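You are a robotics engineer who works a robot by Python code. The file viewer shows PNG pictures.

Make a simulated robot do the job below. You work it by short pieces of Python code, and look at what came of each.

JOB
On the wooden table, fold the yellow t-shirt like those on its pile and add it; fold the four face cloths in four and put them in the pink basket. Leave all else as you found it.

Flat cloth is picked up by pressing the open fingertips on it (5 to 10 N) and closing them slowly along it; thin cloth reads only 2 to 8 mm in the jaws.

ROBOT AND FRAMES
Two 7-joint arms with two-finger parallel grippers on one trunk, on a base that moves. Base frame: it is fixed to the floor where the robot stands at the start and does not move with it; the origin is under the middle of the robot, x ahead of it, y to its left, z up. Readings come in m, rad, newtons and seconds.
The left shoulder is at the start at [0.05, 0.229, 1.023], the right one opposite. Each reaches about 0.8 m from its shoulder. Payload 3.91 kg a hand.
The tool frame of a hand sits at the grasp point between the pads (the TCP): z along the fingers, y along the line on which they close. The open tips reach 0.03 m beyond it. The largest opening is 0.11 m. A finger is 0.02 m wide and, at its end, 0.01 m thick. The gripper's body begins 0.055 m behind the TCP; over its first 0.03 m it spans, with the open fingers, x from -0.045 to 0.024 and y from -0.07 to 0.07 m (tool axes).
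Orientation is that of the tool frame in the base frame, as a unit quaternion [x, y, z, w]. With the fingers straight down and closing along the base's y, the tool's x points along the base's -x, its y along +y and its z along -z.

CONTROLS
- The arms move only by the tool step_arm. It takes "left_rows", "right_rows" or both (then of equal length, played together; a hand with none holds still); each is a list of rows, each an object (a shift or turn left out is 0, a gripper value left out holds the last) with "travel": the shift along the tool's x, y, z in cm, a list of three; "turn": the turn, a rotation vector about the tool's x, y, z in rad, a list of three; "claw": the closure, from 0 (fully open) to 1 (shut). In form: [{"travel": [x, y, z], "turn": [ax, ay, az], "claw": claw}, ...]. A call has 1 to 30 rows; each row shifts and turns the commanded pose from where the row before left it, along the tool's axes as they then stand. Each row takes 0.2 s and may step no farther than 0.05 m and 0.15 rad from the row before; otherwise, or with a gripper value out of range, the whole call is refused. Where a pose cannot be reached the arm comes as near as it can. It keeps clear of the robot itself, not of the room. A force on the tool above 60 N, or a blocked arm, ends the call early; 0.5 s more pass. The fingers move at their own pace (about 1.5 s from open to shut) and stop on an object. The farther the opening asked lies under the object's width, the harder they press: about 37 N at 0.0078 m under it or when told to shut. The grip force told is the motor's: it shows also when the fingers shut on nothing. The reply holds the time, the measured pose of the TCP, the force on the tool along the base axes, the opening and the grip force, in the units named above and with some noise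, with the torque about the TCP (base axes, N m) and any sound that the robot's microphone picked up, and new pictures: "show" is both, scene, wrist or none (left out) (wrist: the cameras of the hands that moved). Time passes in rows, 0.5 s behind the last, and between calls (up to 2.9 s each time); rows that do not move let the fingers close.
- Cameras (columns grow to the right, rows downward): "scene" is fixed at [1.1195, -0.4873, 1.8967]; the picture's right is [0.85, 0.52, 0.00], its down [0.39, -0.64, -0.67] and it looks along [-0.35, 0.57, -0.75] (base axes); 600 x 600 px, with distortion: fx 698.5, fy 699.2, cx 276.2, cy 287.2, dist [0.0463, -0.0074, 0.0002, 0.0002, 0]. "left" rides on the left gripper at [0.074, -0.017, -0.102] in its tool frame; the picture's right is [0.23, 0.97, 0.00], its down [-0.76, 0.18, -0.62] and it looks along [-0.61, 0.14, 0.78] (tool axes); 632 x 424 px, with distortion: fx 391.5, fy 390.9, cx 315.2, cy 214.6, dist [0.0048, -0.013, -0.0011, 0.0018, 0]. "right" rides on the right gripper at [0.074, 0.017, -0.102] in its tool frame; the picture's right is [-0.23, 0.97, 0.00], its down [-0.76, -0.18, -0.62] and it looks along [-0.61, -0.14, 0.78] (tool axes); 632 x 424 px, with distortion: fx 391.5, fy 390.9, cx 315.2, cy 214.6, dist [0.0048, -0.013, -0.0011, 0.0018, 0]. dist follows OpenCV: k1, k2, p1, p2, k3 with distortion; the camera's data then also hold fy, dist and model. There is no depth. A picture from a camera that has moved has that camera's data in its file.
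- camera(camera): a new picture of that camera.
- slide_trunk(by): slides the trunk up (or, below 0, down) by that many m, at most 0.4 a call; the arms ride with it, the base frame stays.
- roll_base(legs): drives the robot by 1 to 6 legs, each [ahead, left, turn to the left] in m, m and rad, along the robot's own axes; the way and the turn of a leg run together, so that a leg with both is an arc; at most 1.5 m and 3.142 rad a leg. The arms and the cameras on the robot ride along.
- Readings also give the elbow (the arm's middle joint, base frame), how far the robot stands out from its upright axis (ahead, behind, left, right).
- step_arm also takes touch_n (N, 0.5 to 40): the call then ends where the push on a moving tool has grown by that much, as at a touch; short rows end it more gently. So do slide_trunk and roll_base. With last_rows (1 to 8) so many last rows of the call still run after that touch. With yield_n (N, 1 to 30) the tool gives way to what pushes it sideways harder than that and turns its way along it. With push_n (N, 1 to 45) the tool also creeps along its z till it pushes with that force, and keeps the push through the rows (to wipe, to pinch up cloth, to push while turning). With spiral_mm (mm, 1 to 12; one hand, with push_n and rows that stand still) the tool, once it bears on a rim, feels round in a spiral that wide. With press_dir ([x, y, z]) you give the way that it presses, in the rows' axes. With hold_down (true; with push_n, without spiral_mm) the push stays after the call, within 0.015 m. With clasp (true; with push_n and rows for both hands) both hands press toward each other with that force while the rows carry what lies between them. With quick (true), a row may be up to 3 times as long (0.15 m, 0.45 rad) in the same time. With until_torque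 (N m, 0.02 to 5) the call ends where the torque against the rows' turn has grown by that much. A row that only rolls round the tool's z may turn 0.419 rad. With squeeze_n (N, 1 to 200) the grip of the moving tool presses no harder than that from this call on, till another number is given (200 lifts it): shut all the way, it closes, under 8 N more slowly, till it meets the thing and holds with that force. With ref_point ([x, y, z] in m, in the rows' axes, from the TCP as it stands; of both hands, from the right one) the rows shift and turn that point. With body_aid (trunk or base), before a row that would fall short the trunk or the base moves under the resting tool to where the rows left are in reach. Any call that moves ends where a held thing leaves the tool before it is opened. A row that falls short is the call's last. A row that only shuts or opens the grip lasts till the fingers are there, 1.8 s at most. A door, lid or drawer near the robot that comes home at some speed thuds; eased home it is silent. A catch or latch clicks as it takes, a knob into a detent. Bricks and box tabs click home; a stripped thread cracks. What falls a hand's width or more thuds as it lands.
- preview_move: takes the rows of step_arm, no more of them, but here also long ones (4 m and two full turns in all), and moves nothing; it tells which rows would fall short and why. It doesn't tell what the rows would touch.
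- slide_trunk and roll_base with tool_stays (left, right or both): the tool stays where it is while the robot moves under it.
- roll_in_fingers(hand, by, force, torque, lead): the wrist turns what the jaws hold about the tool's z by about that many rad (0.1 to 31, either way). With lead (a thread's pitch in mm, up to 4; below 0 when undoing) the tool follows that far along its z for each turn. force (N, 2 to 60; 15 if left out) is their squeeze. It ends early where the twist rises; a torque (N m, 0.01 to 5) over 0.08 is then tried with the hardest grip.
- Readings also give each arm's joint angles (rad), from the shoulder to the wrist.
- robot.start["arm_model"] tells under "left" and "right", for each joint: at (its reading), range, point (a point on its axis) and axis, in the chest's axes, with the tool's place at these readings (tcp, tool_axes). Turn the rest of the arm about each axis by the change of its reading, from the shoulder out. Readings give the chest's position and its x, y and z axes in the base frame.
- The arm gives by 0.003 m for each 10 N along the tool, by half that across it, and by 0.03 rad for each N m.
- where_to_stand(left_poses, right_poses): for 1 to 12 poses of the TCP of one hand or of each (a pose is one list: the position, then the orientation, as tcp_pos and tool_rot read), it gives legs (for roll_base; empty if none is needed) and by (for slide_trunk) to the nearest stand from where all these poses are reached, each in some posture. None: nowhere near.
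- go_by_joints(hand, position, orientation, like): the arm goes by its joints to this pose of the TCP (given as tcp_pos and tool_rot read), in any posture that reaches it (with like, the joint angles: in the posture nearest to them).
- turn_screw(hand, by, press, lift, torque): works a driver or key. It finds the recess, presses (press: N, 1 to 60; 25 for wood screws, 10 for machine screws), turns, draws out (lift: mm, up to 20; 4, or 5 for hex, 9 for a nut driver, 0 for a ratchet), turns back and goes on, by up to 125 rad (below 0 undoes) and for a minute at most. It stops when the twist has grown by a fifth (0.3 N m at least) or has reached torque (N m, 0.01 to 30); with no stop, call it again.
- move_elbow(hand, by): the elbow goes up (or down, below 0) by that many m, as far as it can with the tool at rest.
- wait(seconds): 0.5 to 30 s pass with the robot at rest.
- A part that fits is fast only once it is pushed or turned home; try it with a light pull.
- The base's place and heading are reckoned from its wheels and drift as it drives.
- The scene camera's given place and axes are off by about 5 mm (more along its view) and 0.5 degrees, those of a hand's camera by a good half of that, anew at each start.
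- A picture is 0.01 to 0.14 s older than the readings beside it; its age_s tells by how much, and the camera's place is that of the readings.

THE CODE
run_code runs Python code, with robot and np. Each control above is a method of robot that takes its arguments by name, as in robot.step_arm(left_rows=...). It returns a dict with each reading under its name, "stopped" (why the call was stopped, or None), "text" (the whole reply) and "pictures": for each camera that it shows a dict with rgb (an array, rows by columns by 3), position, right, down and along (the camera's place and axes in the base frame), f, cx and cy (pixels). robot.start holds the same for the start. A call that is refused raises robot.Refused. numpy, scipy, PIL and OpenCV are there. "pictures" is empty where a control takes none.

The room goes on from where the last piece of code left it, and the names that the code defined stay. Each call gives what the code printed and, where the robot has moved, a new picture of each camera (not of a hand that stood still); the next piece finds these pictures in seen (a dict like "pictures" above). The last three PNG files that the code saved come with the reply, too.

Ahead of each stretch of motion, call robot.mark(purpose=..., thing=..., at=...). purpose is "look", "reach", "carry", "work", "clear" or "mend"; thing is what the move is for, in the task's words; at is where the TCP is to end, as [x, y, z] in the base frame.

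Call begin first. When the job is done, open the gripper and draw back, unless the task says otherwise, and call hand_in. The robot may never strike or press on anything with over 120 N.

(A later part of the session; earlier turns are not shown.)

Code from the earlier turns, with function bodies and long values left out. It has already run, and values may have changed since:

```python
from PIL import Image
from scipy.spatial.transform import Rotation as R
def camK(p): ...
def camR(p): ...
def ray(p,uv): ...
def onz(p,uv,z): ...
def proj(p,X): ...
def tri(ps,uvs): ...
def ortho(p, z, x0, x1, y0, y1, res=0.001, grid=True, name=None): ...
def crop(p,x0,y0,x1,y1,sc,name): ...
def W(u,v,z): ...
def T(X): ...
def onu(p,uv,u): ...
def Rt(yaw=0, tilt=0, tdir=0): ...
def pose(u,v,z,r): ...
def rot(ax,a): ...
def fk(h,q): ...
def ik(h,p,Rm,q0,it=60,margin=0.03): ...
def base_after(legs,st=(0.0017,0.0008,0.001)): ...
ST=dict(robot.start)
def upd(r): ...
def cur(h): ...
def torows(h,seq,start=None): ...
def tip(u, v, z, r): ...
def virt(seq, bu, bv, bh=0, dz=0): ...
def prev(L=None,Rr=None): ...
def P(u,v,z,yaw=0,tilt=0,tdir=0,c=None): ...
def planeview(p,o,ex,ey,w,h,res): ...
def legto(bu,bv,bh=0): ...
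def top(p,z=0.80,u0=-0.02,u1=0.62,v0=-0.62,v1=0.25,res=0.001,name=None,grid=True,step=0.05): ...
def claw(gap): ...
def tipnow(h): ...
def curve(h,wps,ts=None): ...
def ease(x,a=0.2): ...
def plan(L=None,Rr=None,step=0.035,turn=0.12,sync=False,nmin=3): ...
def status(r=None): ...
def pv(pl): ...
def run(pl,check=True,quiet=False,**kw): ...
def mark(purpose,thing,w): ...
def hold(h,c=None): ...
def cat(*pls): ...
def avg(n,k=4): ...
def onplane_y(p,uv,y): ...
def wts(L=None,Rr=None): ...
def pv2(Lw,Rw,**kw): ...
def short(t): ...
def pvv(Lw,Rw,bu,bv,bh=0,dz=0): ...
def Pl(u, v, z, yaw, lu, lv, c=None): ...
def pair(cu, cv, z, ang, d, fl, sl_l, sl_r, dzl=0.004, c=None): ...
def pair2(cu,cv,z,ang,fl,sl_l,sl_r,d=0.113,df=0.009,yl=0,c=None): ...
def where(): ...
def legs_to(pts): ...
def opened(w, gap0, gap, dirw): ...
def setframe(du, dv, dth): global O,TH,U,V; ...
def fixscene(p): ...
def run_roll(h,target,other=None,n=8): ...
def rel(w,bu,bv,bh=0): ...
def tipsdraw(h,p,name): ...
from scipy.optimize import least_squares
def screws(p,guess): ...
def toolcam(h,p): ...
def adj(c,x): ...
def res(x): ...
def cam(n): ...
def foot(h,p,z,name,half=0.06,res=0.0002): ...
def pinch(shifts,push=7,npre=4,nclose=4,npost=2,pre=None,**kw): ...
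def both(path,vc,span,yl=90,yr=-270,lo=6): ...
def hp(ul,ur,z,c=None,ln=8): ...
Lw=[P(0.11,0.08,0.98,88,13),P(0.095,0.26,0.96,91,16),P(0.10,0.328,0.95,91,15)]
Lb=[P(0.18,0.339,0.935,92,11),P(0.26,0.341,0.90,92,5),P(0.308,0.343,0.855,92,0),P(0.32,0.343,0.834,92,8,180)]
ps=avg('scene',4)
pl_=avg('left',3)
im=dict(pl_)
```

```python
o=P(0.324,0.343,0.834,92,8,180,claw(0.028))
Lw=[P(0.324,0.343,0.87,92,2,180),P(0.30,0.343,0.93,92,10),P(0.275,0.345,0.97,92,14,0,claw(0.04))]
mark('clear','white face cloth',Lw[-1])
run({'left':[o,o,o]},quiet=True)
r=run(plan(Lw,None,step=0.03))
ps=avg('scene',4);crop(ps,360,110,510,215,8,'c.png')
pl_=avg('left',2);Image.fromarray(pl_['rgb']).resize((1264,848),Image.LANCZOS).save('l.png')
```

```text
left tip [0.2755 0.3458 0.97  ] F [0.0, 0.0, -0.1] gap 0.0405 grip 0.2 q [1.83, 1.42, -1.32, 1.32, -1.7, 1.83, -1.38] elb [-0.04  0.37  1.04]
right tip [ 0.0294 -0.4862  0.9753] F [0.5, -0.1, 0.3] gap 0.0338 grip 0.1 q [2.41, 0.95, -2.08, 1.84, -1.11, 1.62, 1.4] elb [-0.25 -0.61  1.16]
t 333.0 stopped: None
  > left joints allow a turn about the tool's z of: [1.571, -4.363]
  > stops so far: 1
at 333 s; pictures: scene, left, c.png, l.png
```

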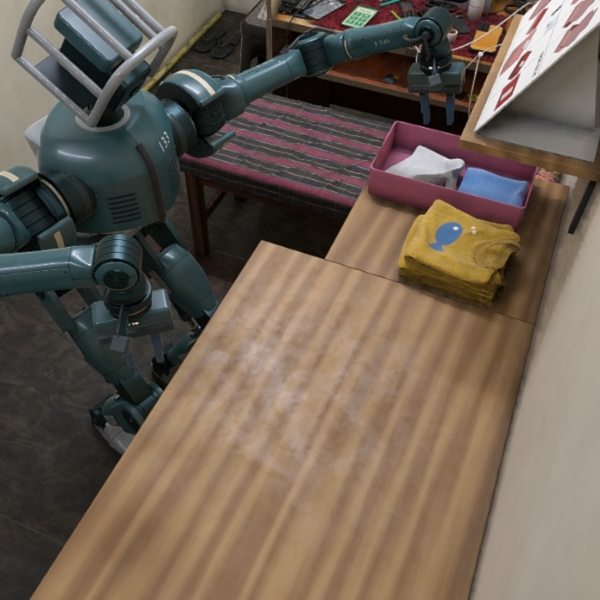

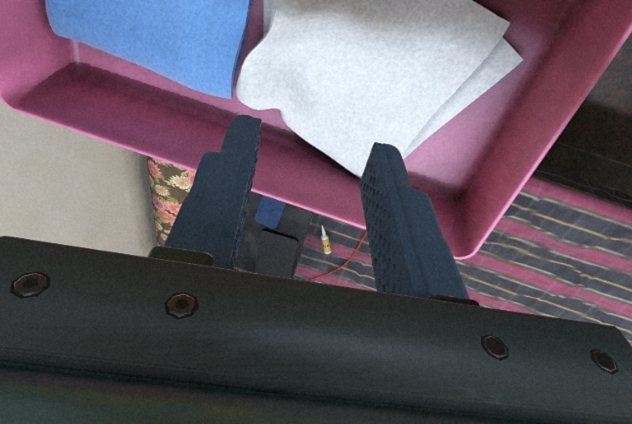

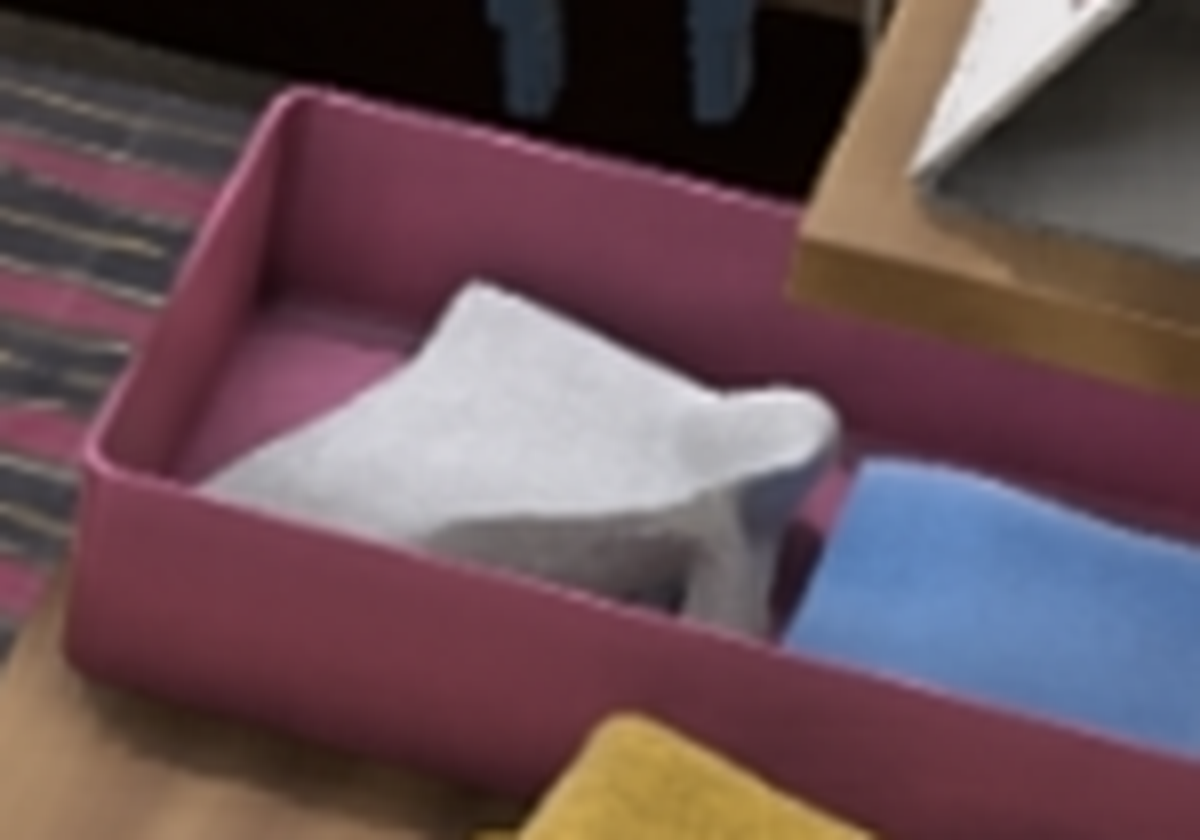

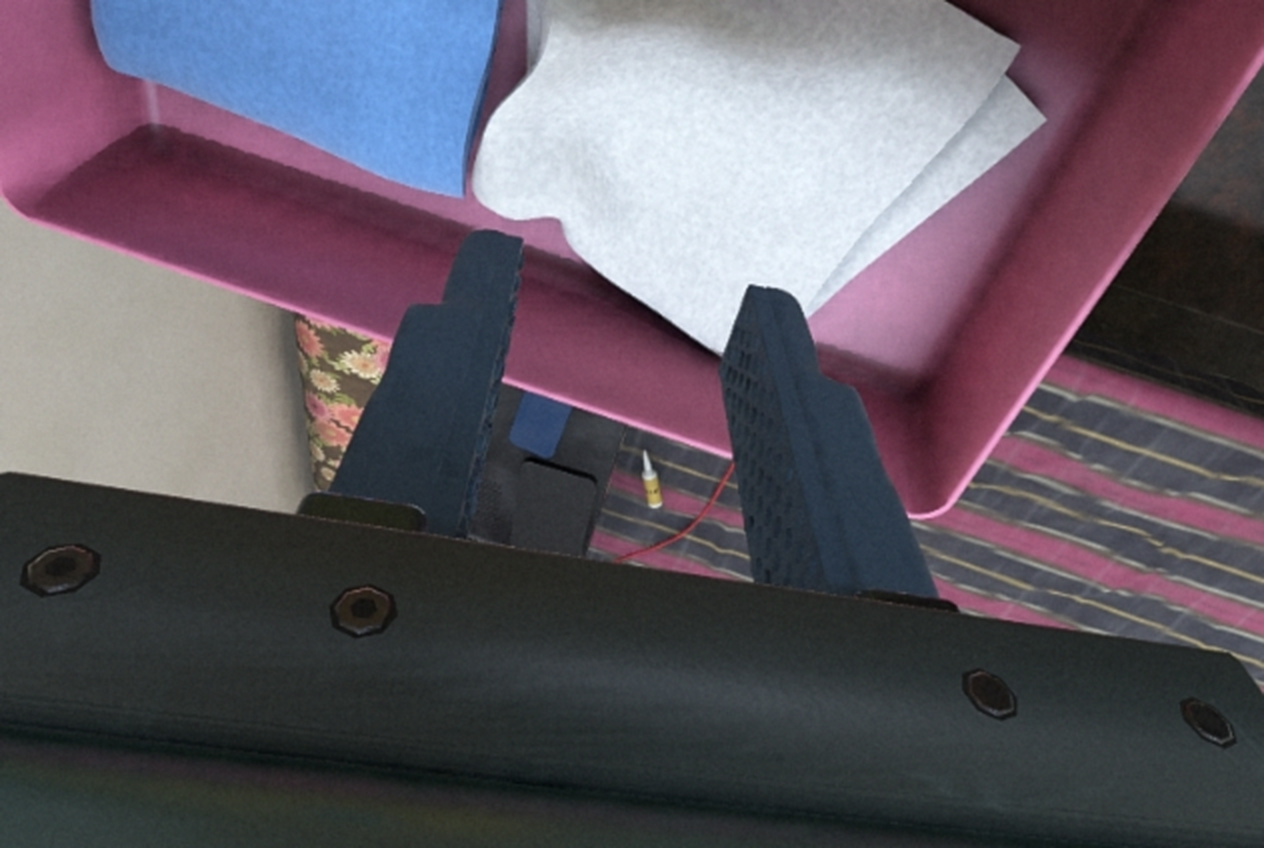

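```python
w=Pl(0.25,0.31,0.965,92,16,-16,claw(0.06))
mark('look','white face cloth',w)
r=run(plan([w],None,step=0.03))
pl_=avg('left',3);Image.fromarray(pl_['rgb']).resize((1264,848),Image.LANCZOS).save('l2.png')
top(pl_,z=0.83,u0=0.14,u1=0.53,v0=0.2,v1=0.47,res=0.0004,name='l.png',step=0.02)
```

```text
left tip [0.2502 0.3096 0.9654] F [-0.2, 0.1, -0.1] gap 0.0602 grip 0.0 q [1.78, 1.55, -1.29, 1.43, -1.4, 1.72, -1.32] elb [-0.08  0.39  1.03]
right tip [ 0.0294 -0.4862  0.9754] F [0.3, -0.1, 0.3] gap 0.0338 grip 0.0 q [2.41, 0.95, -2.08, 1.84, -1.11, 1.62, 1.4] elb [-0.25 -0.61  1.16]
t 334.1 stopped: None
  > left joints allow a turn about the tool's z of: [1.571, -4.189]
  > stops so far: 1
at 334 s; pictures: scene, left, l2.png, l.png
```

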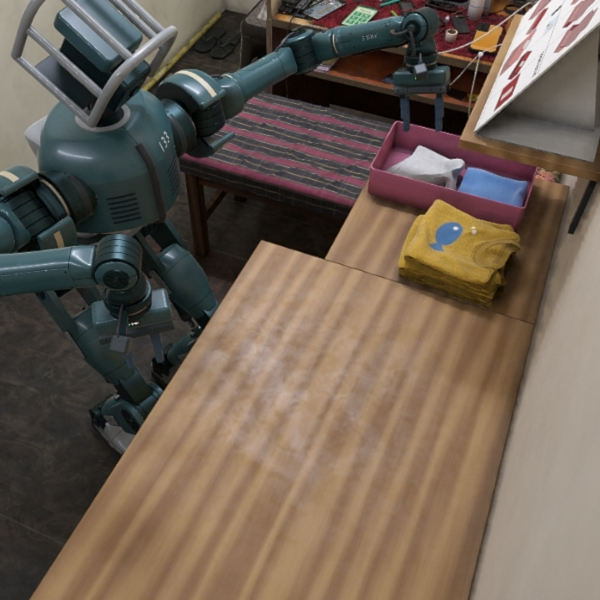

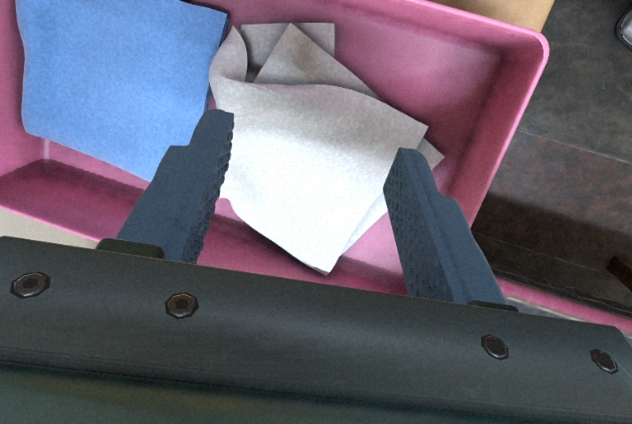

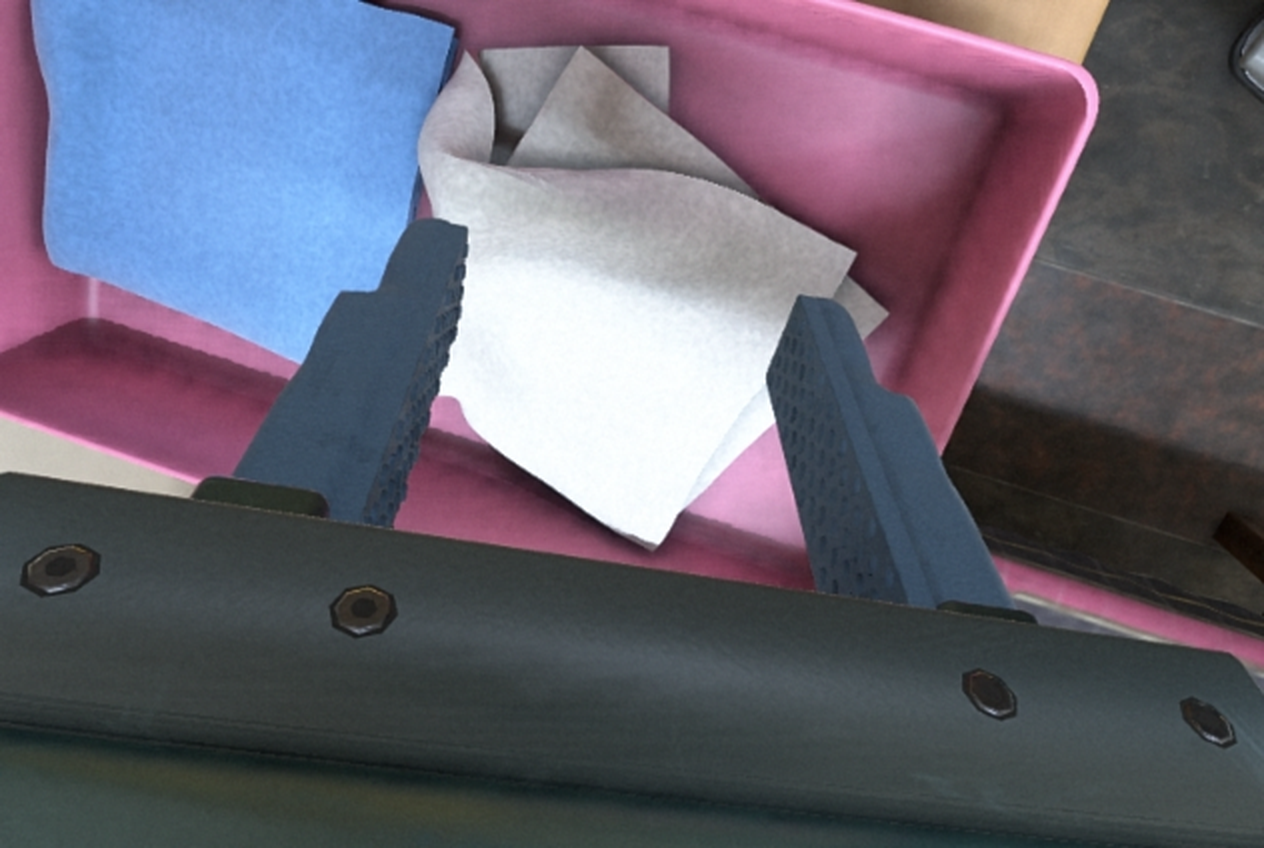

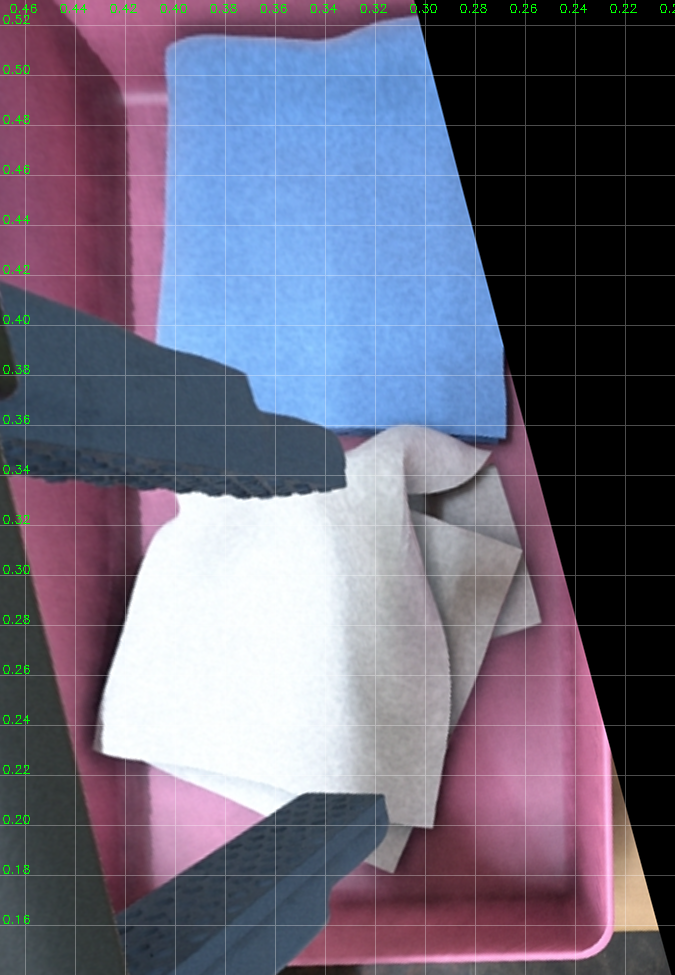

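```python
Lg=P(0.233,0.353,0.828,166,0,0,claw(0.038))
Lw=[Pl(0.24,0.335,0.93,130,8,-6,claw(0.045)),P(0.233,0.353,0.875,166,0,0,claw(0.038)),Lg]
Lup=[P(0.23,0.35,0.92,170,8),P(0.19,0.345,1.03,178,25),P(0.09,0.34,1.10,180,36),P(0.08,0.34,1.0,180,24),P(0.17,0.34,0.95,180,15),P(0.28,0.34,0.92,180,15),P(0.38,0.34,0.915,180,25),P(0.30,0.34,0.89,180,15),P(0.21,0.34,0.83,180,0)]
print(prev(Lw+Lup))
mark('mend','white face cloth',Lg)
r=run(plan(Lw,None,step=0.025,turn=0.14))
pl_=avg('left',2);foot('left',pl_,0.82,'l.png',half=0.1,res=0.0003)
```

```text
every row is in reach
left tip [0.232  0.353  0.8276] F [-0.1, -0.1, 0.4] gap 0.0402 grip 0.1 q [1.5, 1.52, -1.4, 1.41, -1.59, 1.66, -0.07] elb [-0.07  0.38  1.02]
right tip [ 0.0294 -0.4863  0.9753] F [0.3, -0.3, 0.2] gap 0.0338 grip 0.1 q [2.41, 0.95, -2.08, 1.84, -1.11, 1.62, 1.4] elb [-0.25 -0.61  1.16]
t 337.2 stopped: None
  > left joints allow a turn about the tool's z of: [2.793, -2.967]
  > stops so far: 1
at 337 s; pictures: scene, left, l.png
```

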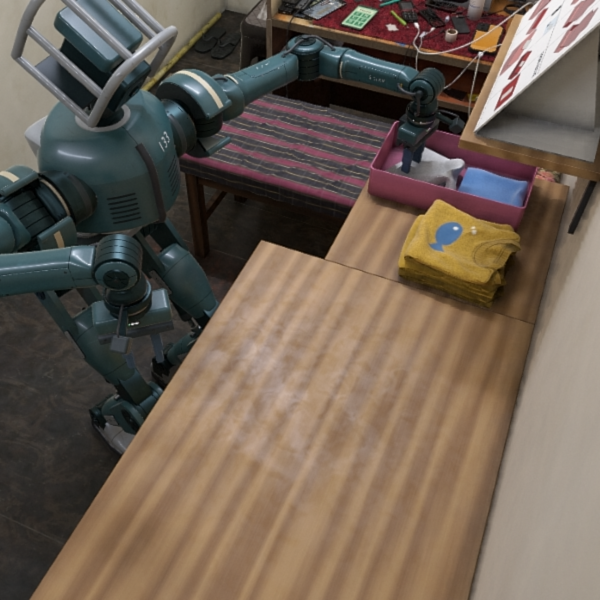

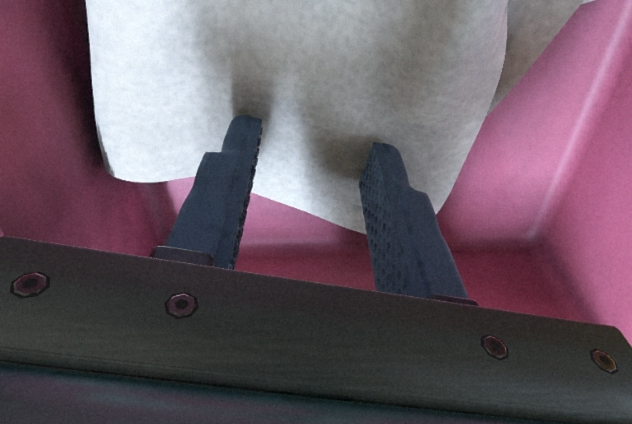

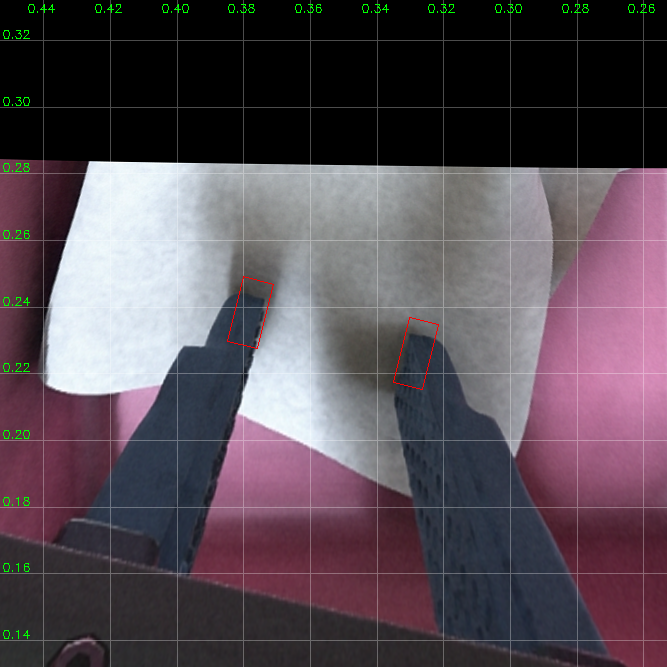

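```python
r=pinch({'left':(0,0)},push=8,npre=5,nclose=6,npost=3,pre={'left':(-0.002,0.0)})
ps=avg('scene',3);crop(ps,360,110,510,215,8,'c.png')
```

```text
left tip [0.2309 0.353  0.8197] F [0.0, -0.1, 6.6] gap 0.011 grip 30.2 q [1.47, 1.52, -1.41, 1.42, -1.58, 1.63, -0.07] elb [-0.07  0.38  1.02]
right tip [ 0.0291 -0.4866  0.9753] F [0.4, -0.1, 0.1] gap 0.0338 grip 0.0 q [2.41, 0.95, -2.08, 1.84, -1.11, 1.62, 1.4] elb [-0.25 -0.61  1.16]
t 342.0 stopped: None
  > left joints allow a turn about the tool's z of: [2.793, -2.967]
  > stops so far: 1
at 342 s; pictures: scene, left, c.png
```

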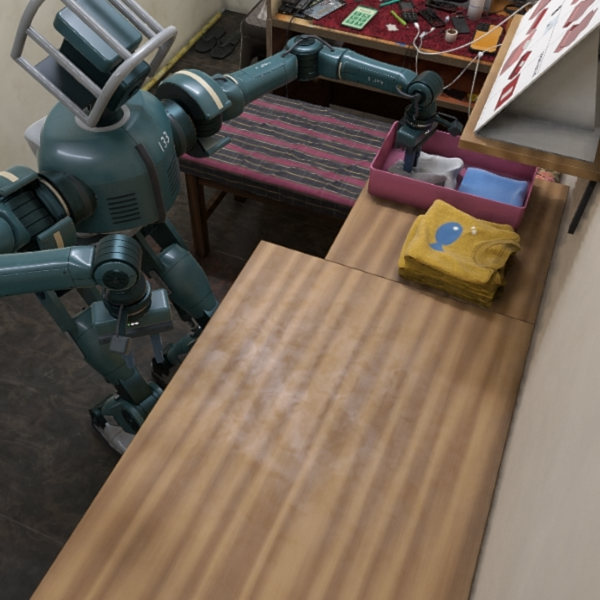

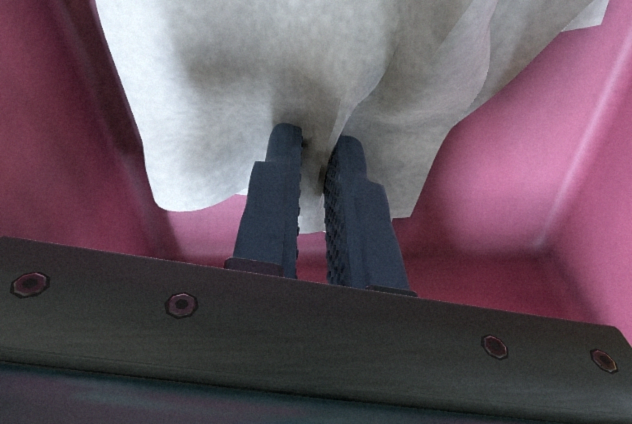

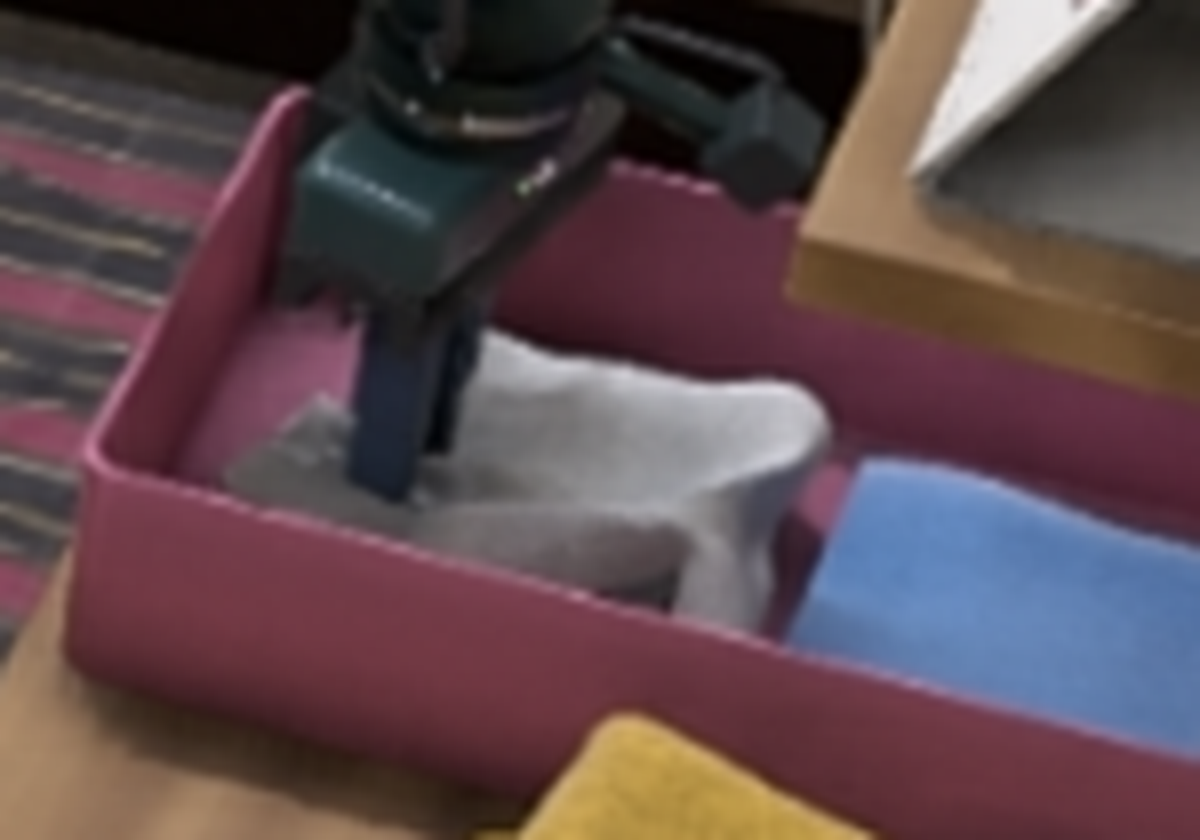

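```python
Lw=[P(0.23,0.35,0.92,170,8),P(0.20,0.345,1.03,178,25),P(0.12,0.34,1.11,180,38)]
mark('mend','white face cloth',Lw[-1])
r=run(plan(Lw,None,step=0.025))
ps=avg('scene',2);crop(ps,290,0,480,215,5,'c.png')
```

```text
left tip [0.1218 0.3393 1.107 ] F [-0.2, 0.4, -0.2] gap 0.0106 grip 27.3 q [1.94, 1.74, -0.84, 1.86, -1.57, 2.02, 0.32] elb [-0.14  0.41  1.02]
right tip [ 0.0295 -0.4862  0.9753] F [0.4, -0.2, 0.2] gap 0.0338 grip 0.1 q [2.41, 0.95, -2.08, 1.84, -1.11, 1.62, 1.4] elb [-0.25 -0.61  1.16]
t 346.3 stopped: None
  > left joints allow a turn about the tool's z of: [3.316, -2.618]
  > stops so far: 1
at 346 s; pictures: scene, left, c.png
```

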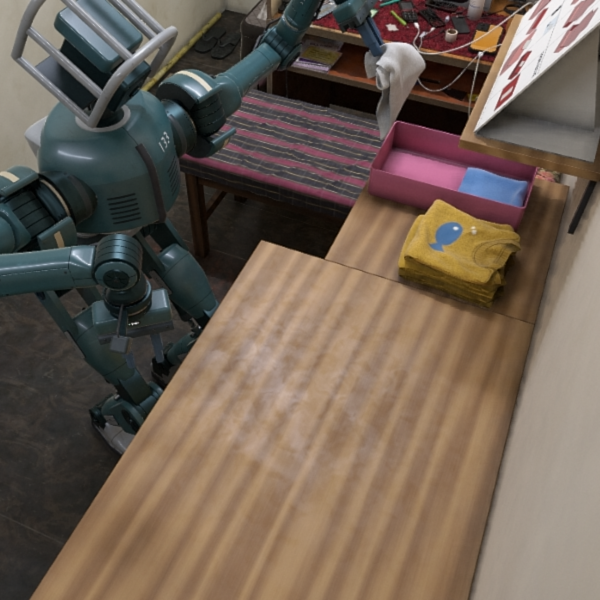

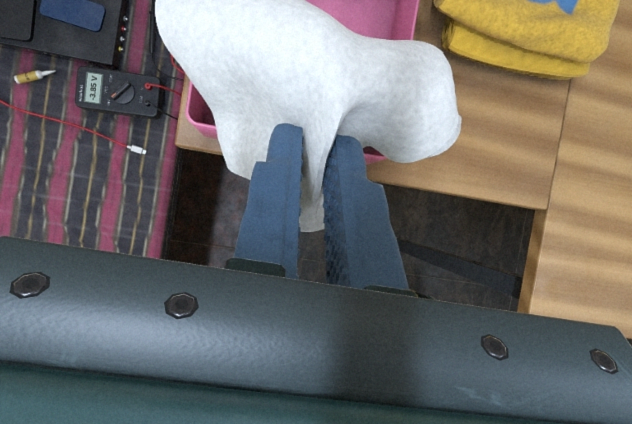

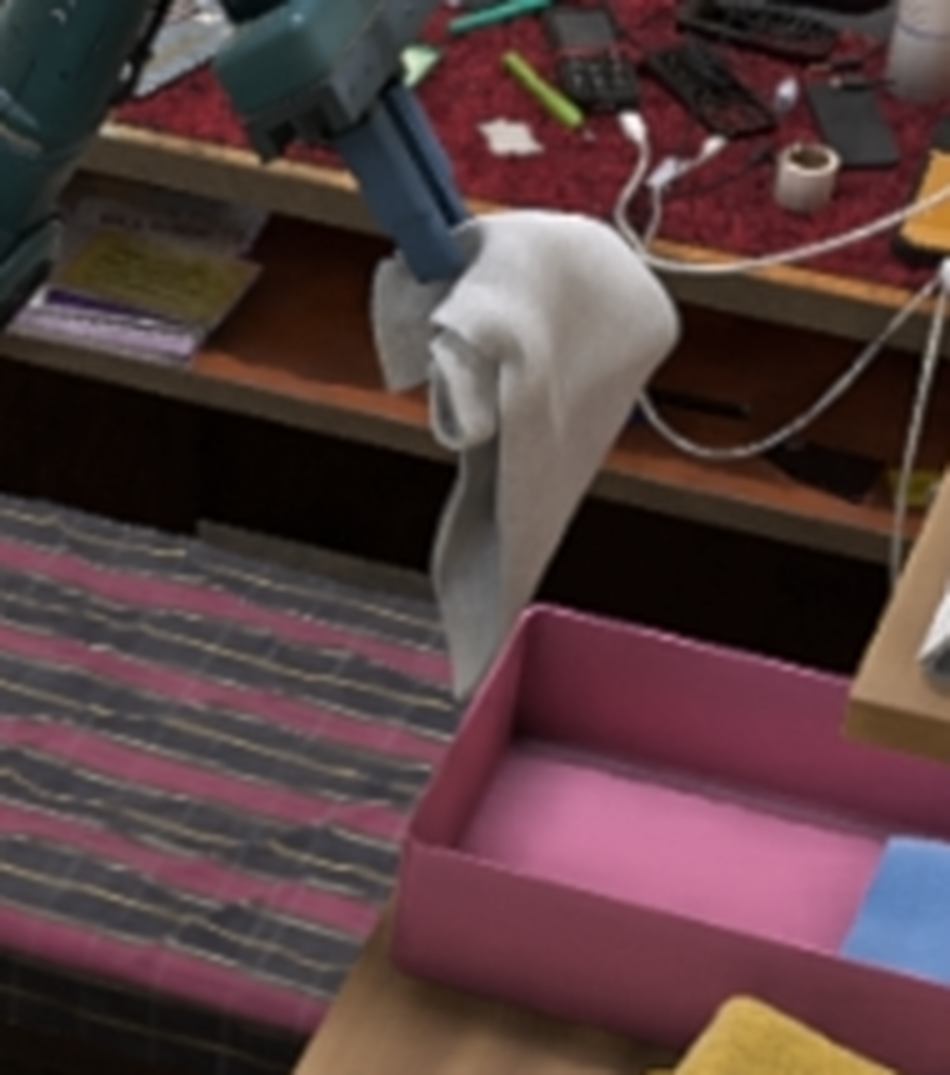

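```python
hold=Pl(0.17,-0.30,1.09,100,20,0,None)
mark('mend','white face cloth',P(0.17,-0.14,0.83,90,0))
h2=rel(hold,-0.31,-0.30)
r=run(plan([P(0.10,0.18,1.11,155,34),P(0.13,-0.05,1.10,115,24),h2],None,step=0.04,turn=0.13),quiet=True)
r=upd(robot.roll_base(legs=legs_to([(-0.31,-0.30,0)])));print(where(),r['stopped'],tipnow('left'),tipnow('right'))
ps=avg('scene',2);crop(ps,150,200,400,480,4,'c.png')
Lw=[Pl(0.17,-0.36,1.07,92,14,0),Pl(0.17,-0.30,1.01,90,8,0),Pl(0.17,-0.21,0.92,90,3,0),Pl(0.17,-0.14,0.83,90,0,0)]
print(prev(Lw))
```

```text
Traceback (most recent call last):
  File "code141", line 4, in <module>
    r=run(plan([P(0.10,0.18,1.11,155,34),P(0.13,-0.05,1.10,115,24),h2],None,step=0.04,turn=0.13),quiet=True)
  File "code12", line 53, in run
    if 'every row is in reach' not in t: raise RuntimeError(t)
                                         ^^^^^^^^^^^^^^^^^^^^^
RuntimeError: left hand would fall short: row 14, 15, 16, 17, 18, 19 (row 14: joint 2 at its end (1 is at the shoulder); short by 0.02 m and 0.052 rad; another posture of the arm reaches the last pose; with body_aid the robot looks for a place from which the rows are in reach)
at 346 s; pictures: scene
```

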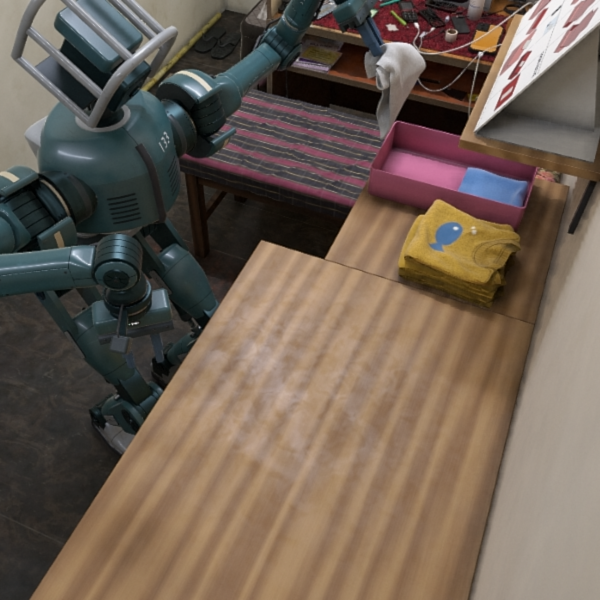

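```python
for (bv,hv,lv) in [(-0.30,-0.30,-15),(-0.38,-0.32,-10),(-0.40,-0.32,-15),(-0.42,-0.32,0)]:
    hold=Pl(0.17,hv,1.09,100,20,lv)
    W1=[P(0.10,0.18,1.11,155,34),Pl(0.15,0.0,1.10,115,26,-8),rel(hold,-0.31,bv)]
    Lw=[Pl(0.17,hv-0.05,1.07,92,14,lv),Pl(0.17,-0.31,1.01,90,8,lv/2),Pl(0.17,-0.22,0.92,90,3,0),Pl(0.17,-0.15,0.83,90,0,0)]
    pl=plan(W1,None,step=0.04,turn=0.13)
    print(bv,hv,lv,short(pv(pl)),'|',short(prev(W1+virt(Lw,-0.31,bv))))
```

```text
-0.3 -0.3 -15 left : row 17, 18, 19, 20, 21 (row 17: joint 2 at its end (1 is at the shoulder); short by 0.016 m and 0.035 rad; another posture of the arm reaches  | left : row 3, 4, 5, 6, 7 (row 3: joint 2 at its end (1 is at the shoulder); short by 0.083 m and 0.192 rad; another posture of the arm reaches the la
-0.38 -0.32 -10 left : row 17, 18, 19 (row 17: joint 2 at its end (1 is at the shoulder); short by 0.02 m and 0.052 rad; another posture of the arm reaches the last  | left : row 3, 4, 5, 6 (row 3: joint 2 at its end (1 is at the shoulder); short by 0.038 m and 0.105 rad; another posture of the arm reaches the last 
-0.4 -0.32 -15 every row is in reach | left : row 4, 5 (row 4: joint 2 at its end (1 is at the shoulder); short by 0.054 m and 0.175 rad; another posture of the arm reaches the last pose; 
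-0.42 -0.32 0 left : row 16, 17, 18 (row 16: joint 2 at its end (1 is at the shoulder); short by 0.013 m and 0.052 rad; another posture of the arm reaches the last | left : row 3, 4, 5 (row 3: joint 2 at its end (1 is at the shoulder); short by 0.031 m and 0.122 rad; another posture of the arm reaches the last pos
at 347 s; pictures: scene
```

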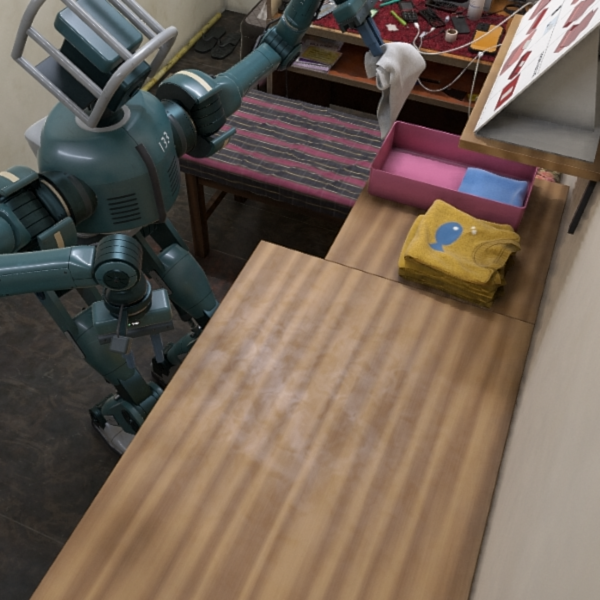

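```python
r=upd(robot.move_elbow(hand='left',by=0.13));status(r)
for (bv,hv,lv) in [(-0.30,-0.30,-5),(-0.34,-0.31,-5),(-0.38,-0.32,-10)]:
    hold=Pl(0.17,hv,1.09,100,20,lv)
    W1=[P(0.10,0.18,1.11,155,34),Pl(0.15,0.0,1.10,115,26,-3),rel(hold,-0.31,bv)]
    Lw=[Pl(0.17,hv-0.05,1.07,92,14,lv),Pl(0.17,-0.31,1.01,90,8,lv/2),Pl(0.17,-0.22,0.92,90,3,0),Pl(0.17,-0.15,0.83,90,0,0)]
    pl=plan(W1,None,step=0.04,turn=0.13)
    print(bv,hv,lv,short(pv(pl)),'|',short(prev(W1+virt(Lw,-0.31,bv))))
```

```text
left tip [0.1219 0.3398 1.1073] F [-0.4, 0.3, -0.4] gap 0.0106 grip 27.0 q [0.98, 2.34, -0.51, 1.86, -1.06, 1.34, 0.14] elb [-0.28  0.36  1.15]
right tip [ 0.0295 -0.4861  0.9753] F [0.5, 0.1, 0.3] gap 0.0338 grip 0.0 q [2.42, 0.95, -2.08, 1.84, -1.11, 1.61, 1.4] elb [-0.25 -0.61  1.16]
t 349.1 stopped: None
  > stops so far: 1
-0.3 -0.3 -5 left : row 17, 18, 19, 20, 21, 22 (row 17: joint 2 at its end (1 is at the shoulder); short by 0.023 m and 0.052 rad; another posture of the arm reac | left : row 3, 4, 5, 6, 7 (row 3: joint 2 at its end (1 is at the shoulder); short by 0.118 m and 0.262 rad; another posture of the arm reaches the la
-0.34 -0.31 -5 left : row 17, 18, 19, 20, 21 (row 17: joint 2 at its end (1 is at the shoulder); short by 0.024 m and 0.052 rad; another posture of the arm reaches  | left : row 3, 4, 5, 6 (row 3: joint 2 at its end (1 is at the shoulder); short by 0.088 m and 0.227 rad; another posture of the arm reaches the last 
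-0.38 -0.32 -10 left : row 17, 18, 19 (row 17: joint 2 at its end (1 is at the shoulder); short by 0.024 m and 0.07 rad; another posture of the arm reaches the last  | left : row 3, 4, 5, 6 (row 3: joint 2 at its end (1 is at the shoulder); short by 0.043 m and 0.122 rad; another posture of the arm reaches the last
at 349 s; pictures: scene
```

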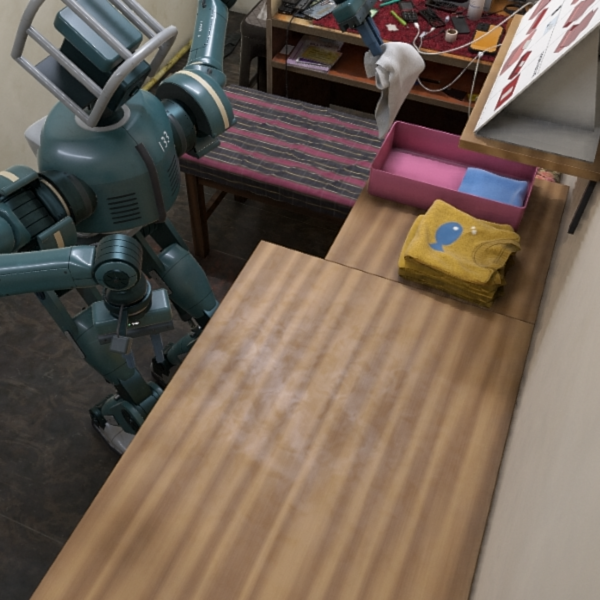

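```python
AM=robot.start['arm_model']
print({k:(v if k!='joints' else '') for k,v in AM['left'].items()} if isinstance(AM['left'],dict) else AM['left'])
print(AM['left'])
```

```text
{'at': [-0.49812, 2.28237, 0.91071, 2.06385, 2.22966, -1.50395, 0.94527], 'range': [[-1.15192, 2.96706], [-0.40143, 2.56563], [-2.56563, 2.56563], [0.03491, 2.51327], [-2.86234, 2.86234], [-2.00713, 2.00713], [-3.00197, 3.00197]], 'point': [[0.05, 0.1646, 0.0], [0.05, 0.229, 0.0], [0.079, 0.2994, 0.0533], [0.1632, 0.4535, 0.1825], [0.2321, 0.3839, 0.1884], [0.3501, 0.2181, 0.1748], [0.3504, 0.2183, 0.1198]], 'axis': [[0.0, -1.0, 0.0], [0.8785, 0.0, -0.4777], [-0.312, -0.7574, -0.5737], [0.472, 0.4004, -0.7854], [-0.5787, 0.8128, 0.0666], [-0.8149, -0.5796, -0.0058], [-0.0048, -0.0032, 1.0]], 'slides': [False, False, False, False, False, False, False], 'tcp': [0.351, 0.2187, -0.0152], 'tool_axes': [[-1.0, 0.0073, -0.0048], [0.0073, 1.0, 0.0032], [0.0048, 0.0032, -1.0]]}
{'at': [-0.49812, 2.28237, 0.91071, 2.06385, 2.22966, -1.50395, 0.94527], 'range': [[-1.15192, 2.96706], [-0.40143, 2.56563], [-2.56563, 2.56563], [0.03491, 2.51327], [-2.86234, 2.86234], [-2.00713, 2.00713], [-3.00197, 3.00197]], 'point': [[0.05, 0.1646, 0.0], [0.05, 0.229, 0.0], [0.079, 0.2994, 0.0533], [0.1632, 0.4535, 0.1825], [0.2321, 0.3839, 0.1884], [0.3501, 0.2181, 0.1748], [0.3504, 0.2183, 0.1198]], 'axis': [[0.0, -1.0, 0.0], [0.8785, 0.0, -0.4777], [-0.312, -0.7574, -0.5737], [0.472, 0.4004, -0.7854], [-0.5787, 0.8128, 0.0666], [-0.8149, -0.5796, -0.0058], [-0.0048, -0.0032, 1.0]], 'slides': [False, False, False, False, False, False, False], 'tcp': [0.351, 0.2187, -0.0152], 'tool_axes': [[-1.0, 0.0073, -0.0048], [0.0073, 1.0, 0.0032], [0.0048, 0.0032, -1.0]]}
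at 349 s; pictures: none, as the robot has not moved
```

```python
def fk(h,q):
    m=AM[h];Rr=R.identity();t=np.zeros(3);pts=[]
    for i in range(7):
        a=np.array(m['axis'][i]);p0=np.array(m['point'][i]);pts.append(Rr.apply(p0)+t)
        Ri=R.from_rotvec(a/np.linalg.norm(a)*(q[i]-m['at'][i]))
        t=Rr.apply(p0-Ri.apply(p0))+t;Rr=Rr*Ri
    C=R.from_matrix(np.array(ST['chest axes']).T);c=np.array(ST['chest position'])
    Rt0=R.from_matrix(np.array(m['tool_axes']).T)
    return C.apply(Rr.apply(m['tcp'])+t)+c, C*Rr*Rt0, C.apply(np.array(pts))+c
q=np.array(ST['left_joint angles']);p,rr,pts=fk('left',q);print(p-cur('left')[0],(rr.inv()*cur('left')[1]).magnitude())
def ik(h,w,q0,wq=0.01):
    rg=np.array(AM[h]['range'])
    def f(q):
        p,rr,_=fk(h,q);return np.r_[p-w[0],0.2*(rr*w[1].inv()).as_rotvec(),wq*(q-q0)]
    s=least_squares(f,np.clip(q0,rg[:,0]+1e-3,rg[:,1]-1e-3),bounds=(rg[:,0],rg[:,1]));return s.x,np.linalg.norm(s.fun[:6])
hold=Pl(0.17,-0.33,1.09,95,20,-5);h2=rel(hold,-0.31,-0.32)
qt,e=ik('left',h2,np.array([2.1,0.3,-1.6,1.5,-1.15,1.75,-0.6]),0.003);print(qt.round(2),e)
for s in np.linspace(0,1,9):
    p,rr,pts=fk('left',q+(qt-q)*s);print(round(s,2),T(p+rr.apply([0,0,0.03])).round(2),'elb',T(pts[3]).round(2),'z',rr.apply([0,0,1]).round(2))
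```

```text
[ 3.40427189e-04  9.47571781e-05 -3.60916501e-05] 0.002057495002795643
[ 2.23  0.21 -1.57  1.36 -1.25  1.62 -0.29] 1.8189146380939577e-05
0.0 [0.12 0.34 1.11] elb [-0.28  0.36  1.15] z [ 0.6  0.1 -0.8]
0.12 [0.17 0.31 1.06] elb [-0.22  0.4   1.09] z [ 0.61 -0.14 -0.78]
0.25 [0.21 0.26 1.04] elb [-0.15  0.41  1.05] z [ 0.56 -0.35 -0.75]
0.38 [0.25 0.17 1.03] elb [-0.08  0.39  1.03] z [ 0.47 -0.5  -0.73]
0.5 [0.27 0.08 1.03] elb [-0.    0.35  1.04] z [ 0.35 -0.58 -0.73]
0.62 [ 0.26 -0.02  1.05] elb [0.05 0.29 1.06] z [ 0.25 -0.57 -0.78]
0.75 [ 0.24 -0.11  1.07] elb [0.08 0.22 1.11] z [ 0.19 -0.48 -0.86]
0.88 [ 0.2  -0.19  1.08] elb [0.09 0.15 1.16] z [ 0.22 -0.32 -0.92]
1.0 [ 0.16 -0.25  1.09] elb [0.06 0.07 1.21] z [ 0.33 -0.12 -0.94]
at 349 s; pictures: none, as the robot has not moved
```

```python
r=run(plan([P(0.10,0.18,1.11,155,34),Pl(0.14,-0.04,1.11,118,27,-8)],None,step=0.04,turn=0.13))
q=np.array(ST['left_joint angles'])
for s in np.linspace(0,1,9):
    p,rr,pts=fk('left',q+(qt-q)*s);print(round(s,2),T(p+rr.apply([0,0,0.03])).round(2),'elb',T(pts[3]).round(2),'z',rr.apply([0,0,1]).round(2))
print(short(prev([h2])))
```

```text
left tip [ 0.1409 -0.0402  1.1102] F [-0.2, 0.0, -0.5] gap 0.0091 grip 30.0 q [-0.19, 2.44, 0.9, 1.94, -0.97, 1.36, 0.15] elb [-0.08  0.26  1.26]
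right tip [ 0.0295 -0.4862  0.9753] F [0.2, -0.1, 0.3] gap 0.0338 grip 0.0 q [2.41, 0.95, -2.08, 1.84, -1.11, 1.61, 1.4] elb [-0.25 -0.61  1.16]
t 353.3 stopped: None
  > left joints allow a turn about the tool's z of: [3.316, -2.967]
  > stops so far: 1
0.0 [ 0.14 -0.04  1.11] elb [-0.08  0.26  1.26] z [ 0.47 -0.06 -0.88]
0.12 [0.18 0.08 1.15] elb [-0.12  0.34  1.2 ] z [ 0.56 -0.15 -0.81]
0.25 [0.2  0.16 1.13] elb [-0.13  0.39  1.12] z [ 0.59 -0.32 -0.74]
0.38 [0.22 0.17 1.09] elb [-0.09  0.39  1.04] z [ 0.55 -0.52 -0.66]
0.5 [0.25 0.11 1.06] elb [-0.03  0.36  0.99] z [ 0.41 -0.69 -0.59]
0.62 [ 0.25 -0.    1.05] elb [0.04 0.3  1.  ] z [ 0.23 -0.76 -0.6 ]
0.75 [ 0.23 -0.12  1.07] elb [0.09 0.23 1.05] z [ 0.09 -0.69 -0.72]
0.88 [ 0.19 -0.2   1.08] elb [0.1  0.15 1.13] z [ 0.11 -0.46 -0.88]
1.0 [ 0.16 -0.25  1.09] elb [0.06 0.07 1.21] z [ 0.33 -0.12 -0.94]
left : row 1 (row 1: joint 2 at its end (1 is at the shoulder); short by 0.12 m and 0.384 rad; another posture of the arm reaches the last pose; with
at 353 s; pictures: scene, left
```

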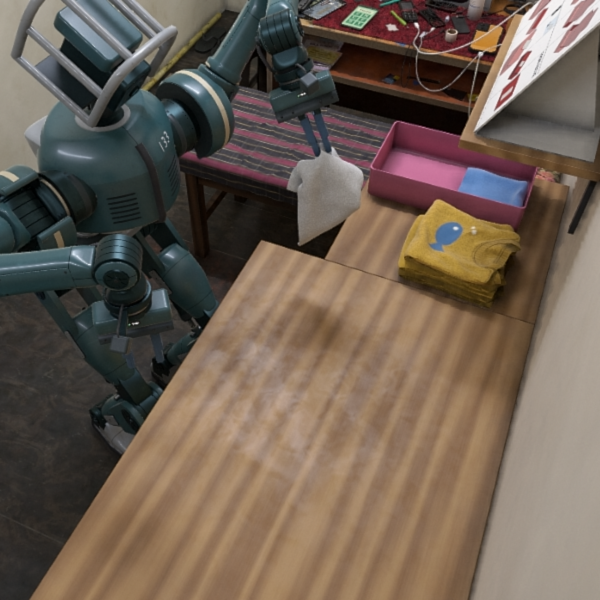

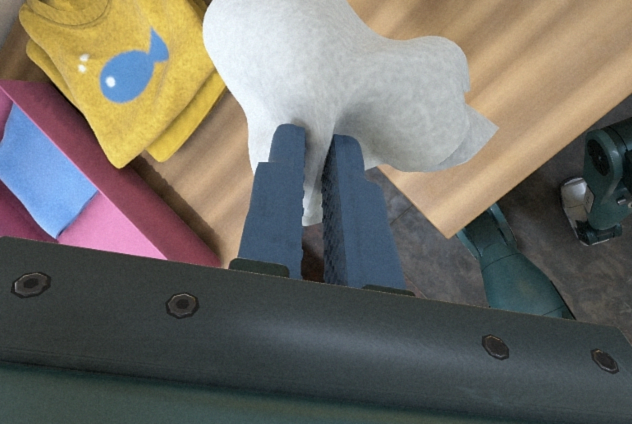

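```python
r=upd(robot.roll_base(legs=legs_to([(-0.31,-0.32,0)])));print(where(),r['stopped'],tipnow('left'),tipnow('right'))
ps=avg('scene',2);crop(ps,130,100,380,380,4,'c.png')
q=np.array(ST['left_joint angles'])
hold=Pl(0.17,-0.33,1.12,92,24,-5)
qt,e=ik('left',hold,np.array([2.2,0.3,-1.6,1.5,-1.15,1.75,-0.6]),0.003);print(qt.round(2),e)
for s in np.linspace(0,1,9):
    p,rr,pts=fk('left',q+(qt-q)*s);print(round(s,2),T(p+rr.apply([0,0,0.03])).round(2),'elb',T(pts[3]).round(2),'z',rr.apply([0,0,1]).round(2))
```

```text
(array([-0.309, -0.321]), -0.5) None [ 0.09570234 -0.13737409  1.10999332] [ 0.10869916 -0.59700117  0.9755435 ]
[ 2.3   0.22 -1.58  1.35 -1.26  1.62 -0.36] 1.444751489910577e-05
0.0 [ 0.1  -0.14  1.11] elb [-0.2   0.1   1.26] z [ 0.47  0.07 -0.88]
0.12 [ 0.1  -0.01  1.15] elb [-0.26  0.16  1.2 ] z [ 0.59  0.01 -0.81]
0.25 [0.09 0.07 1.14] elb [-0.28  0.2   1.12] z [ 0.67 -0.14 -0.73]
0.38 [0.12 0.09 1.1 ] elb [-0.25  0.22  1.04] z [ 0.68 -0.35 -0.64]
0.5 [0.16 0.04 1.07] elb [-0.17  0.21  1.  ] z [ 0.6  -0.55 -0.58]
0.62 [ 0.2  -0.07  1.07] elb [-0.09  0.17  1.  ] z [ 0.45 -0.67 -0.59]
0.75 [ 0.2  -0.18  1.09] elb [-0.02  0.11  1.06] z [ 0.31 -0.63 -0.71]
0.88 [ 0.18 -0.28  1.1 ] elb [-0.    0.04  1.14] z [ 0.29 -0.4  -0.87]
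1.0 [ 0.17 -0.33  1.12] elb [-0.03 -0.05  1.23] z [ 0.41 -0.01 -0.91]
at 358 s; pictures: scene, right, left, c.png
```

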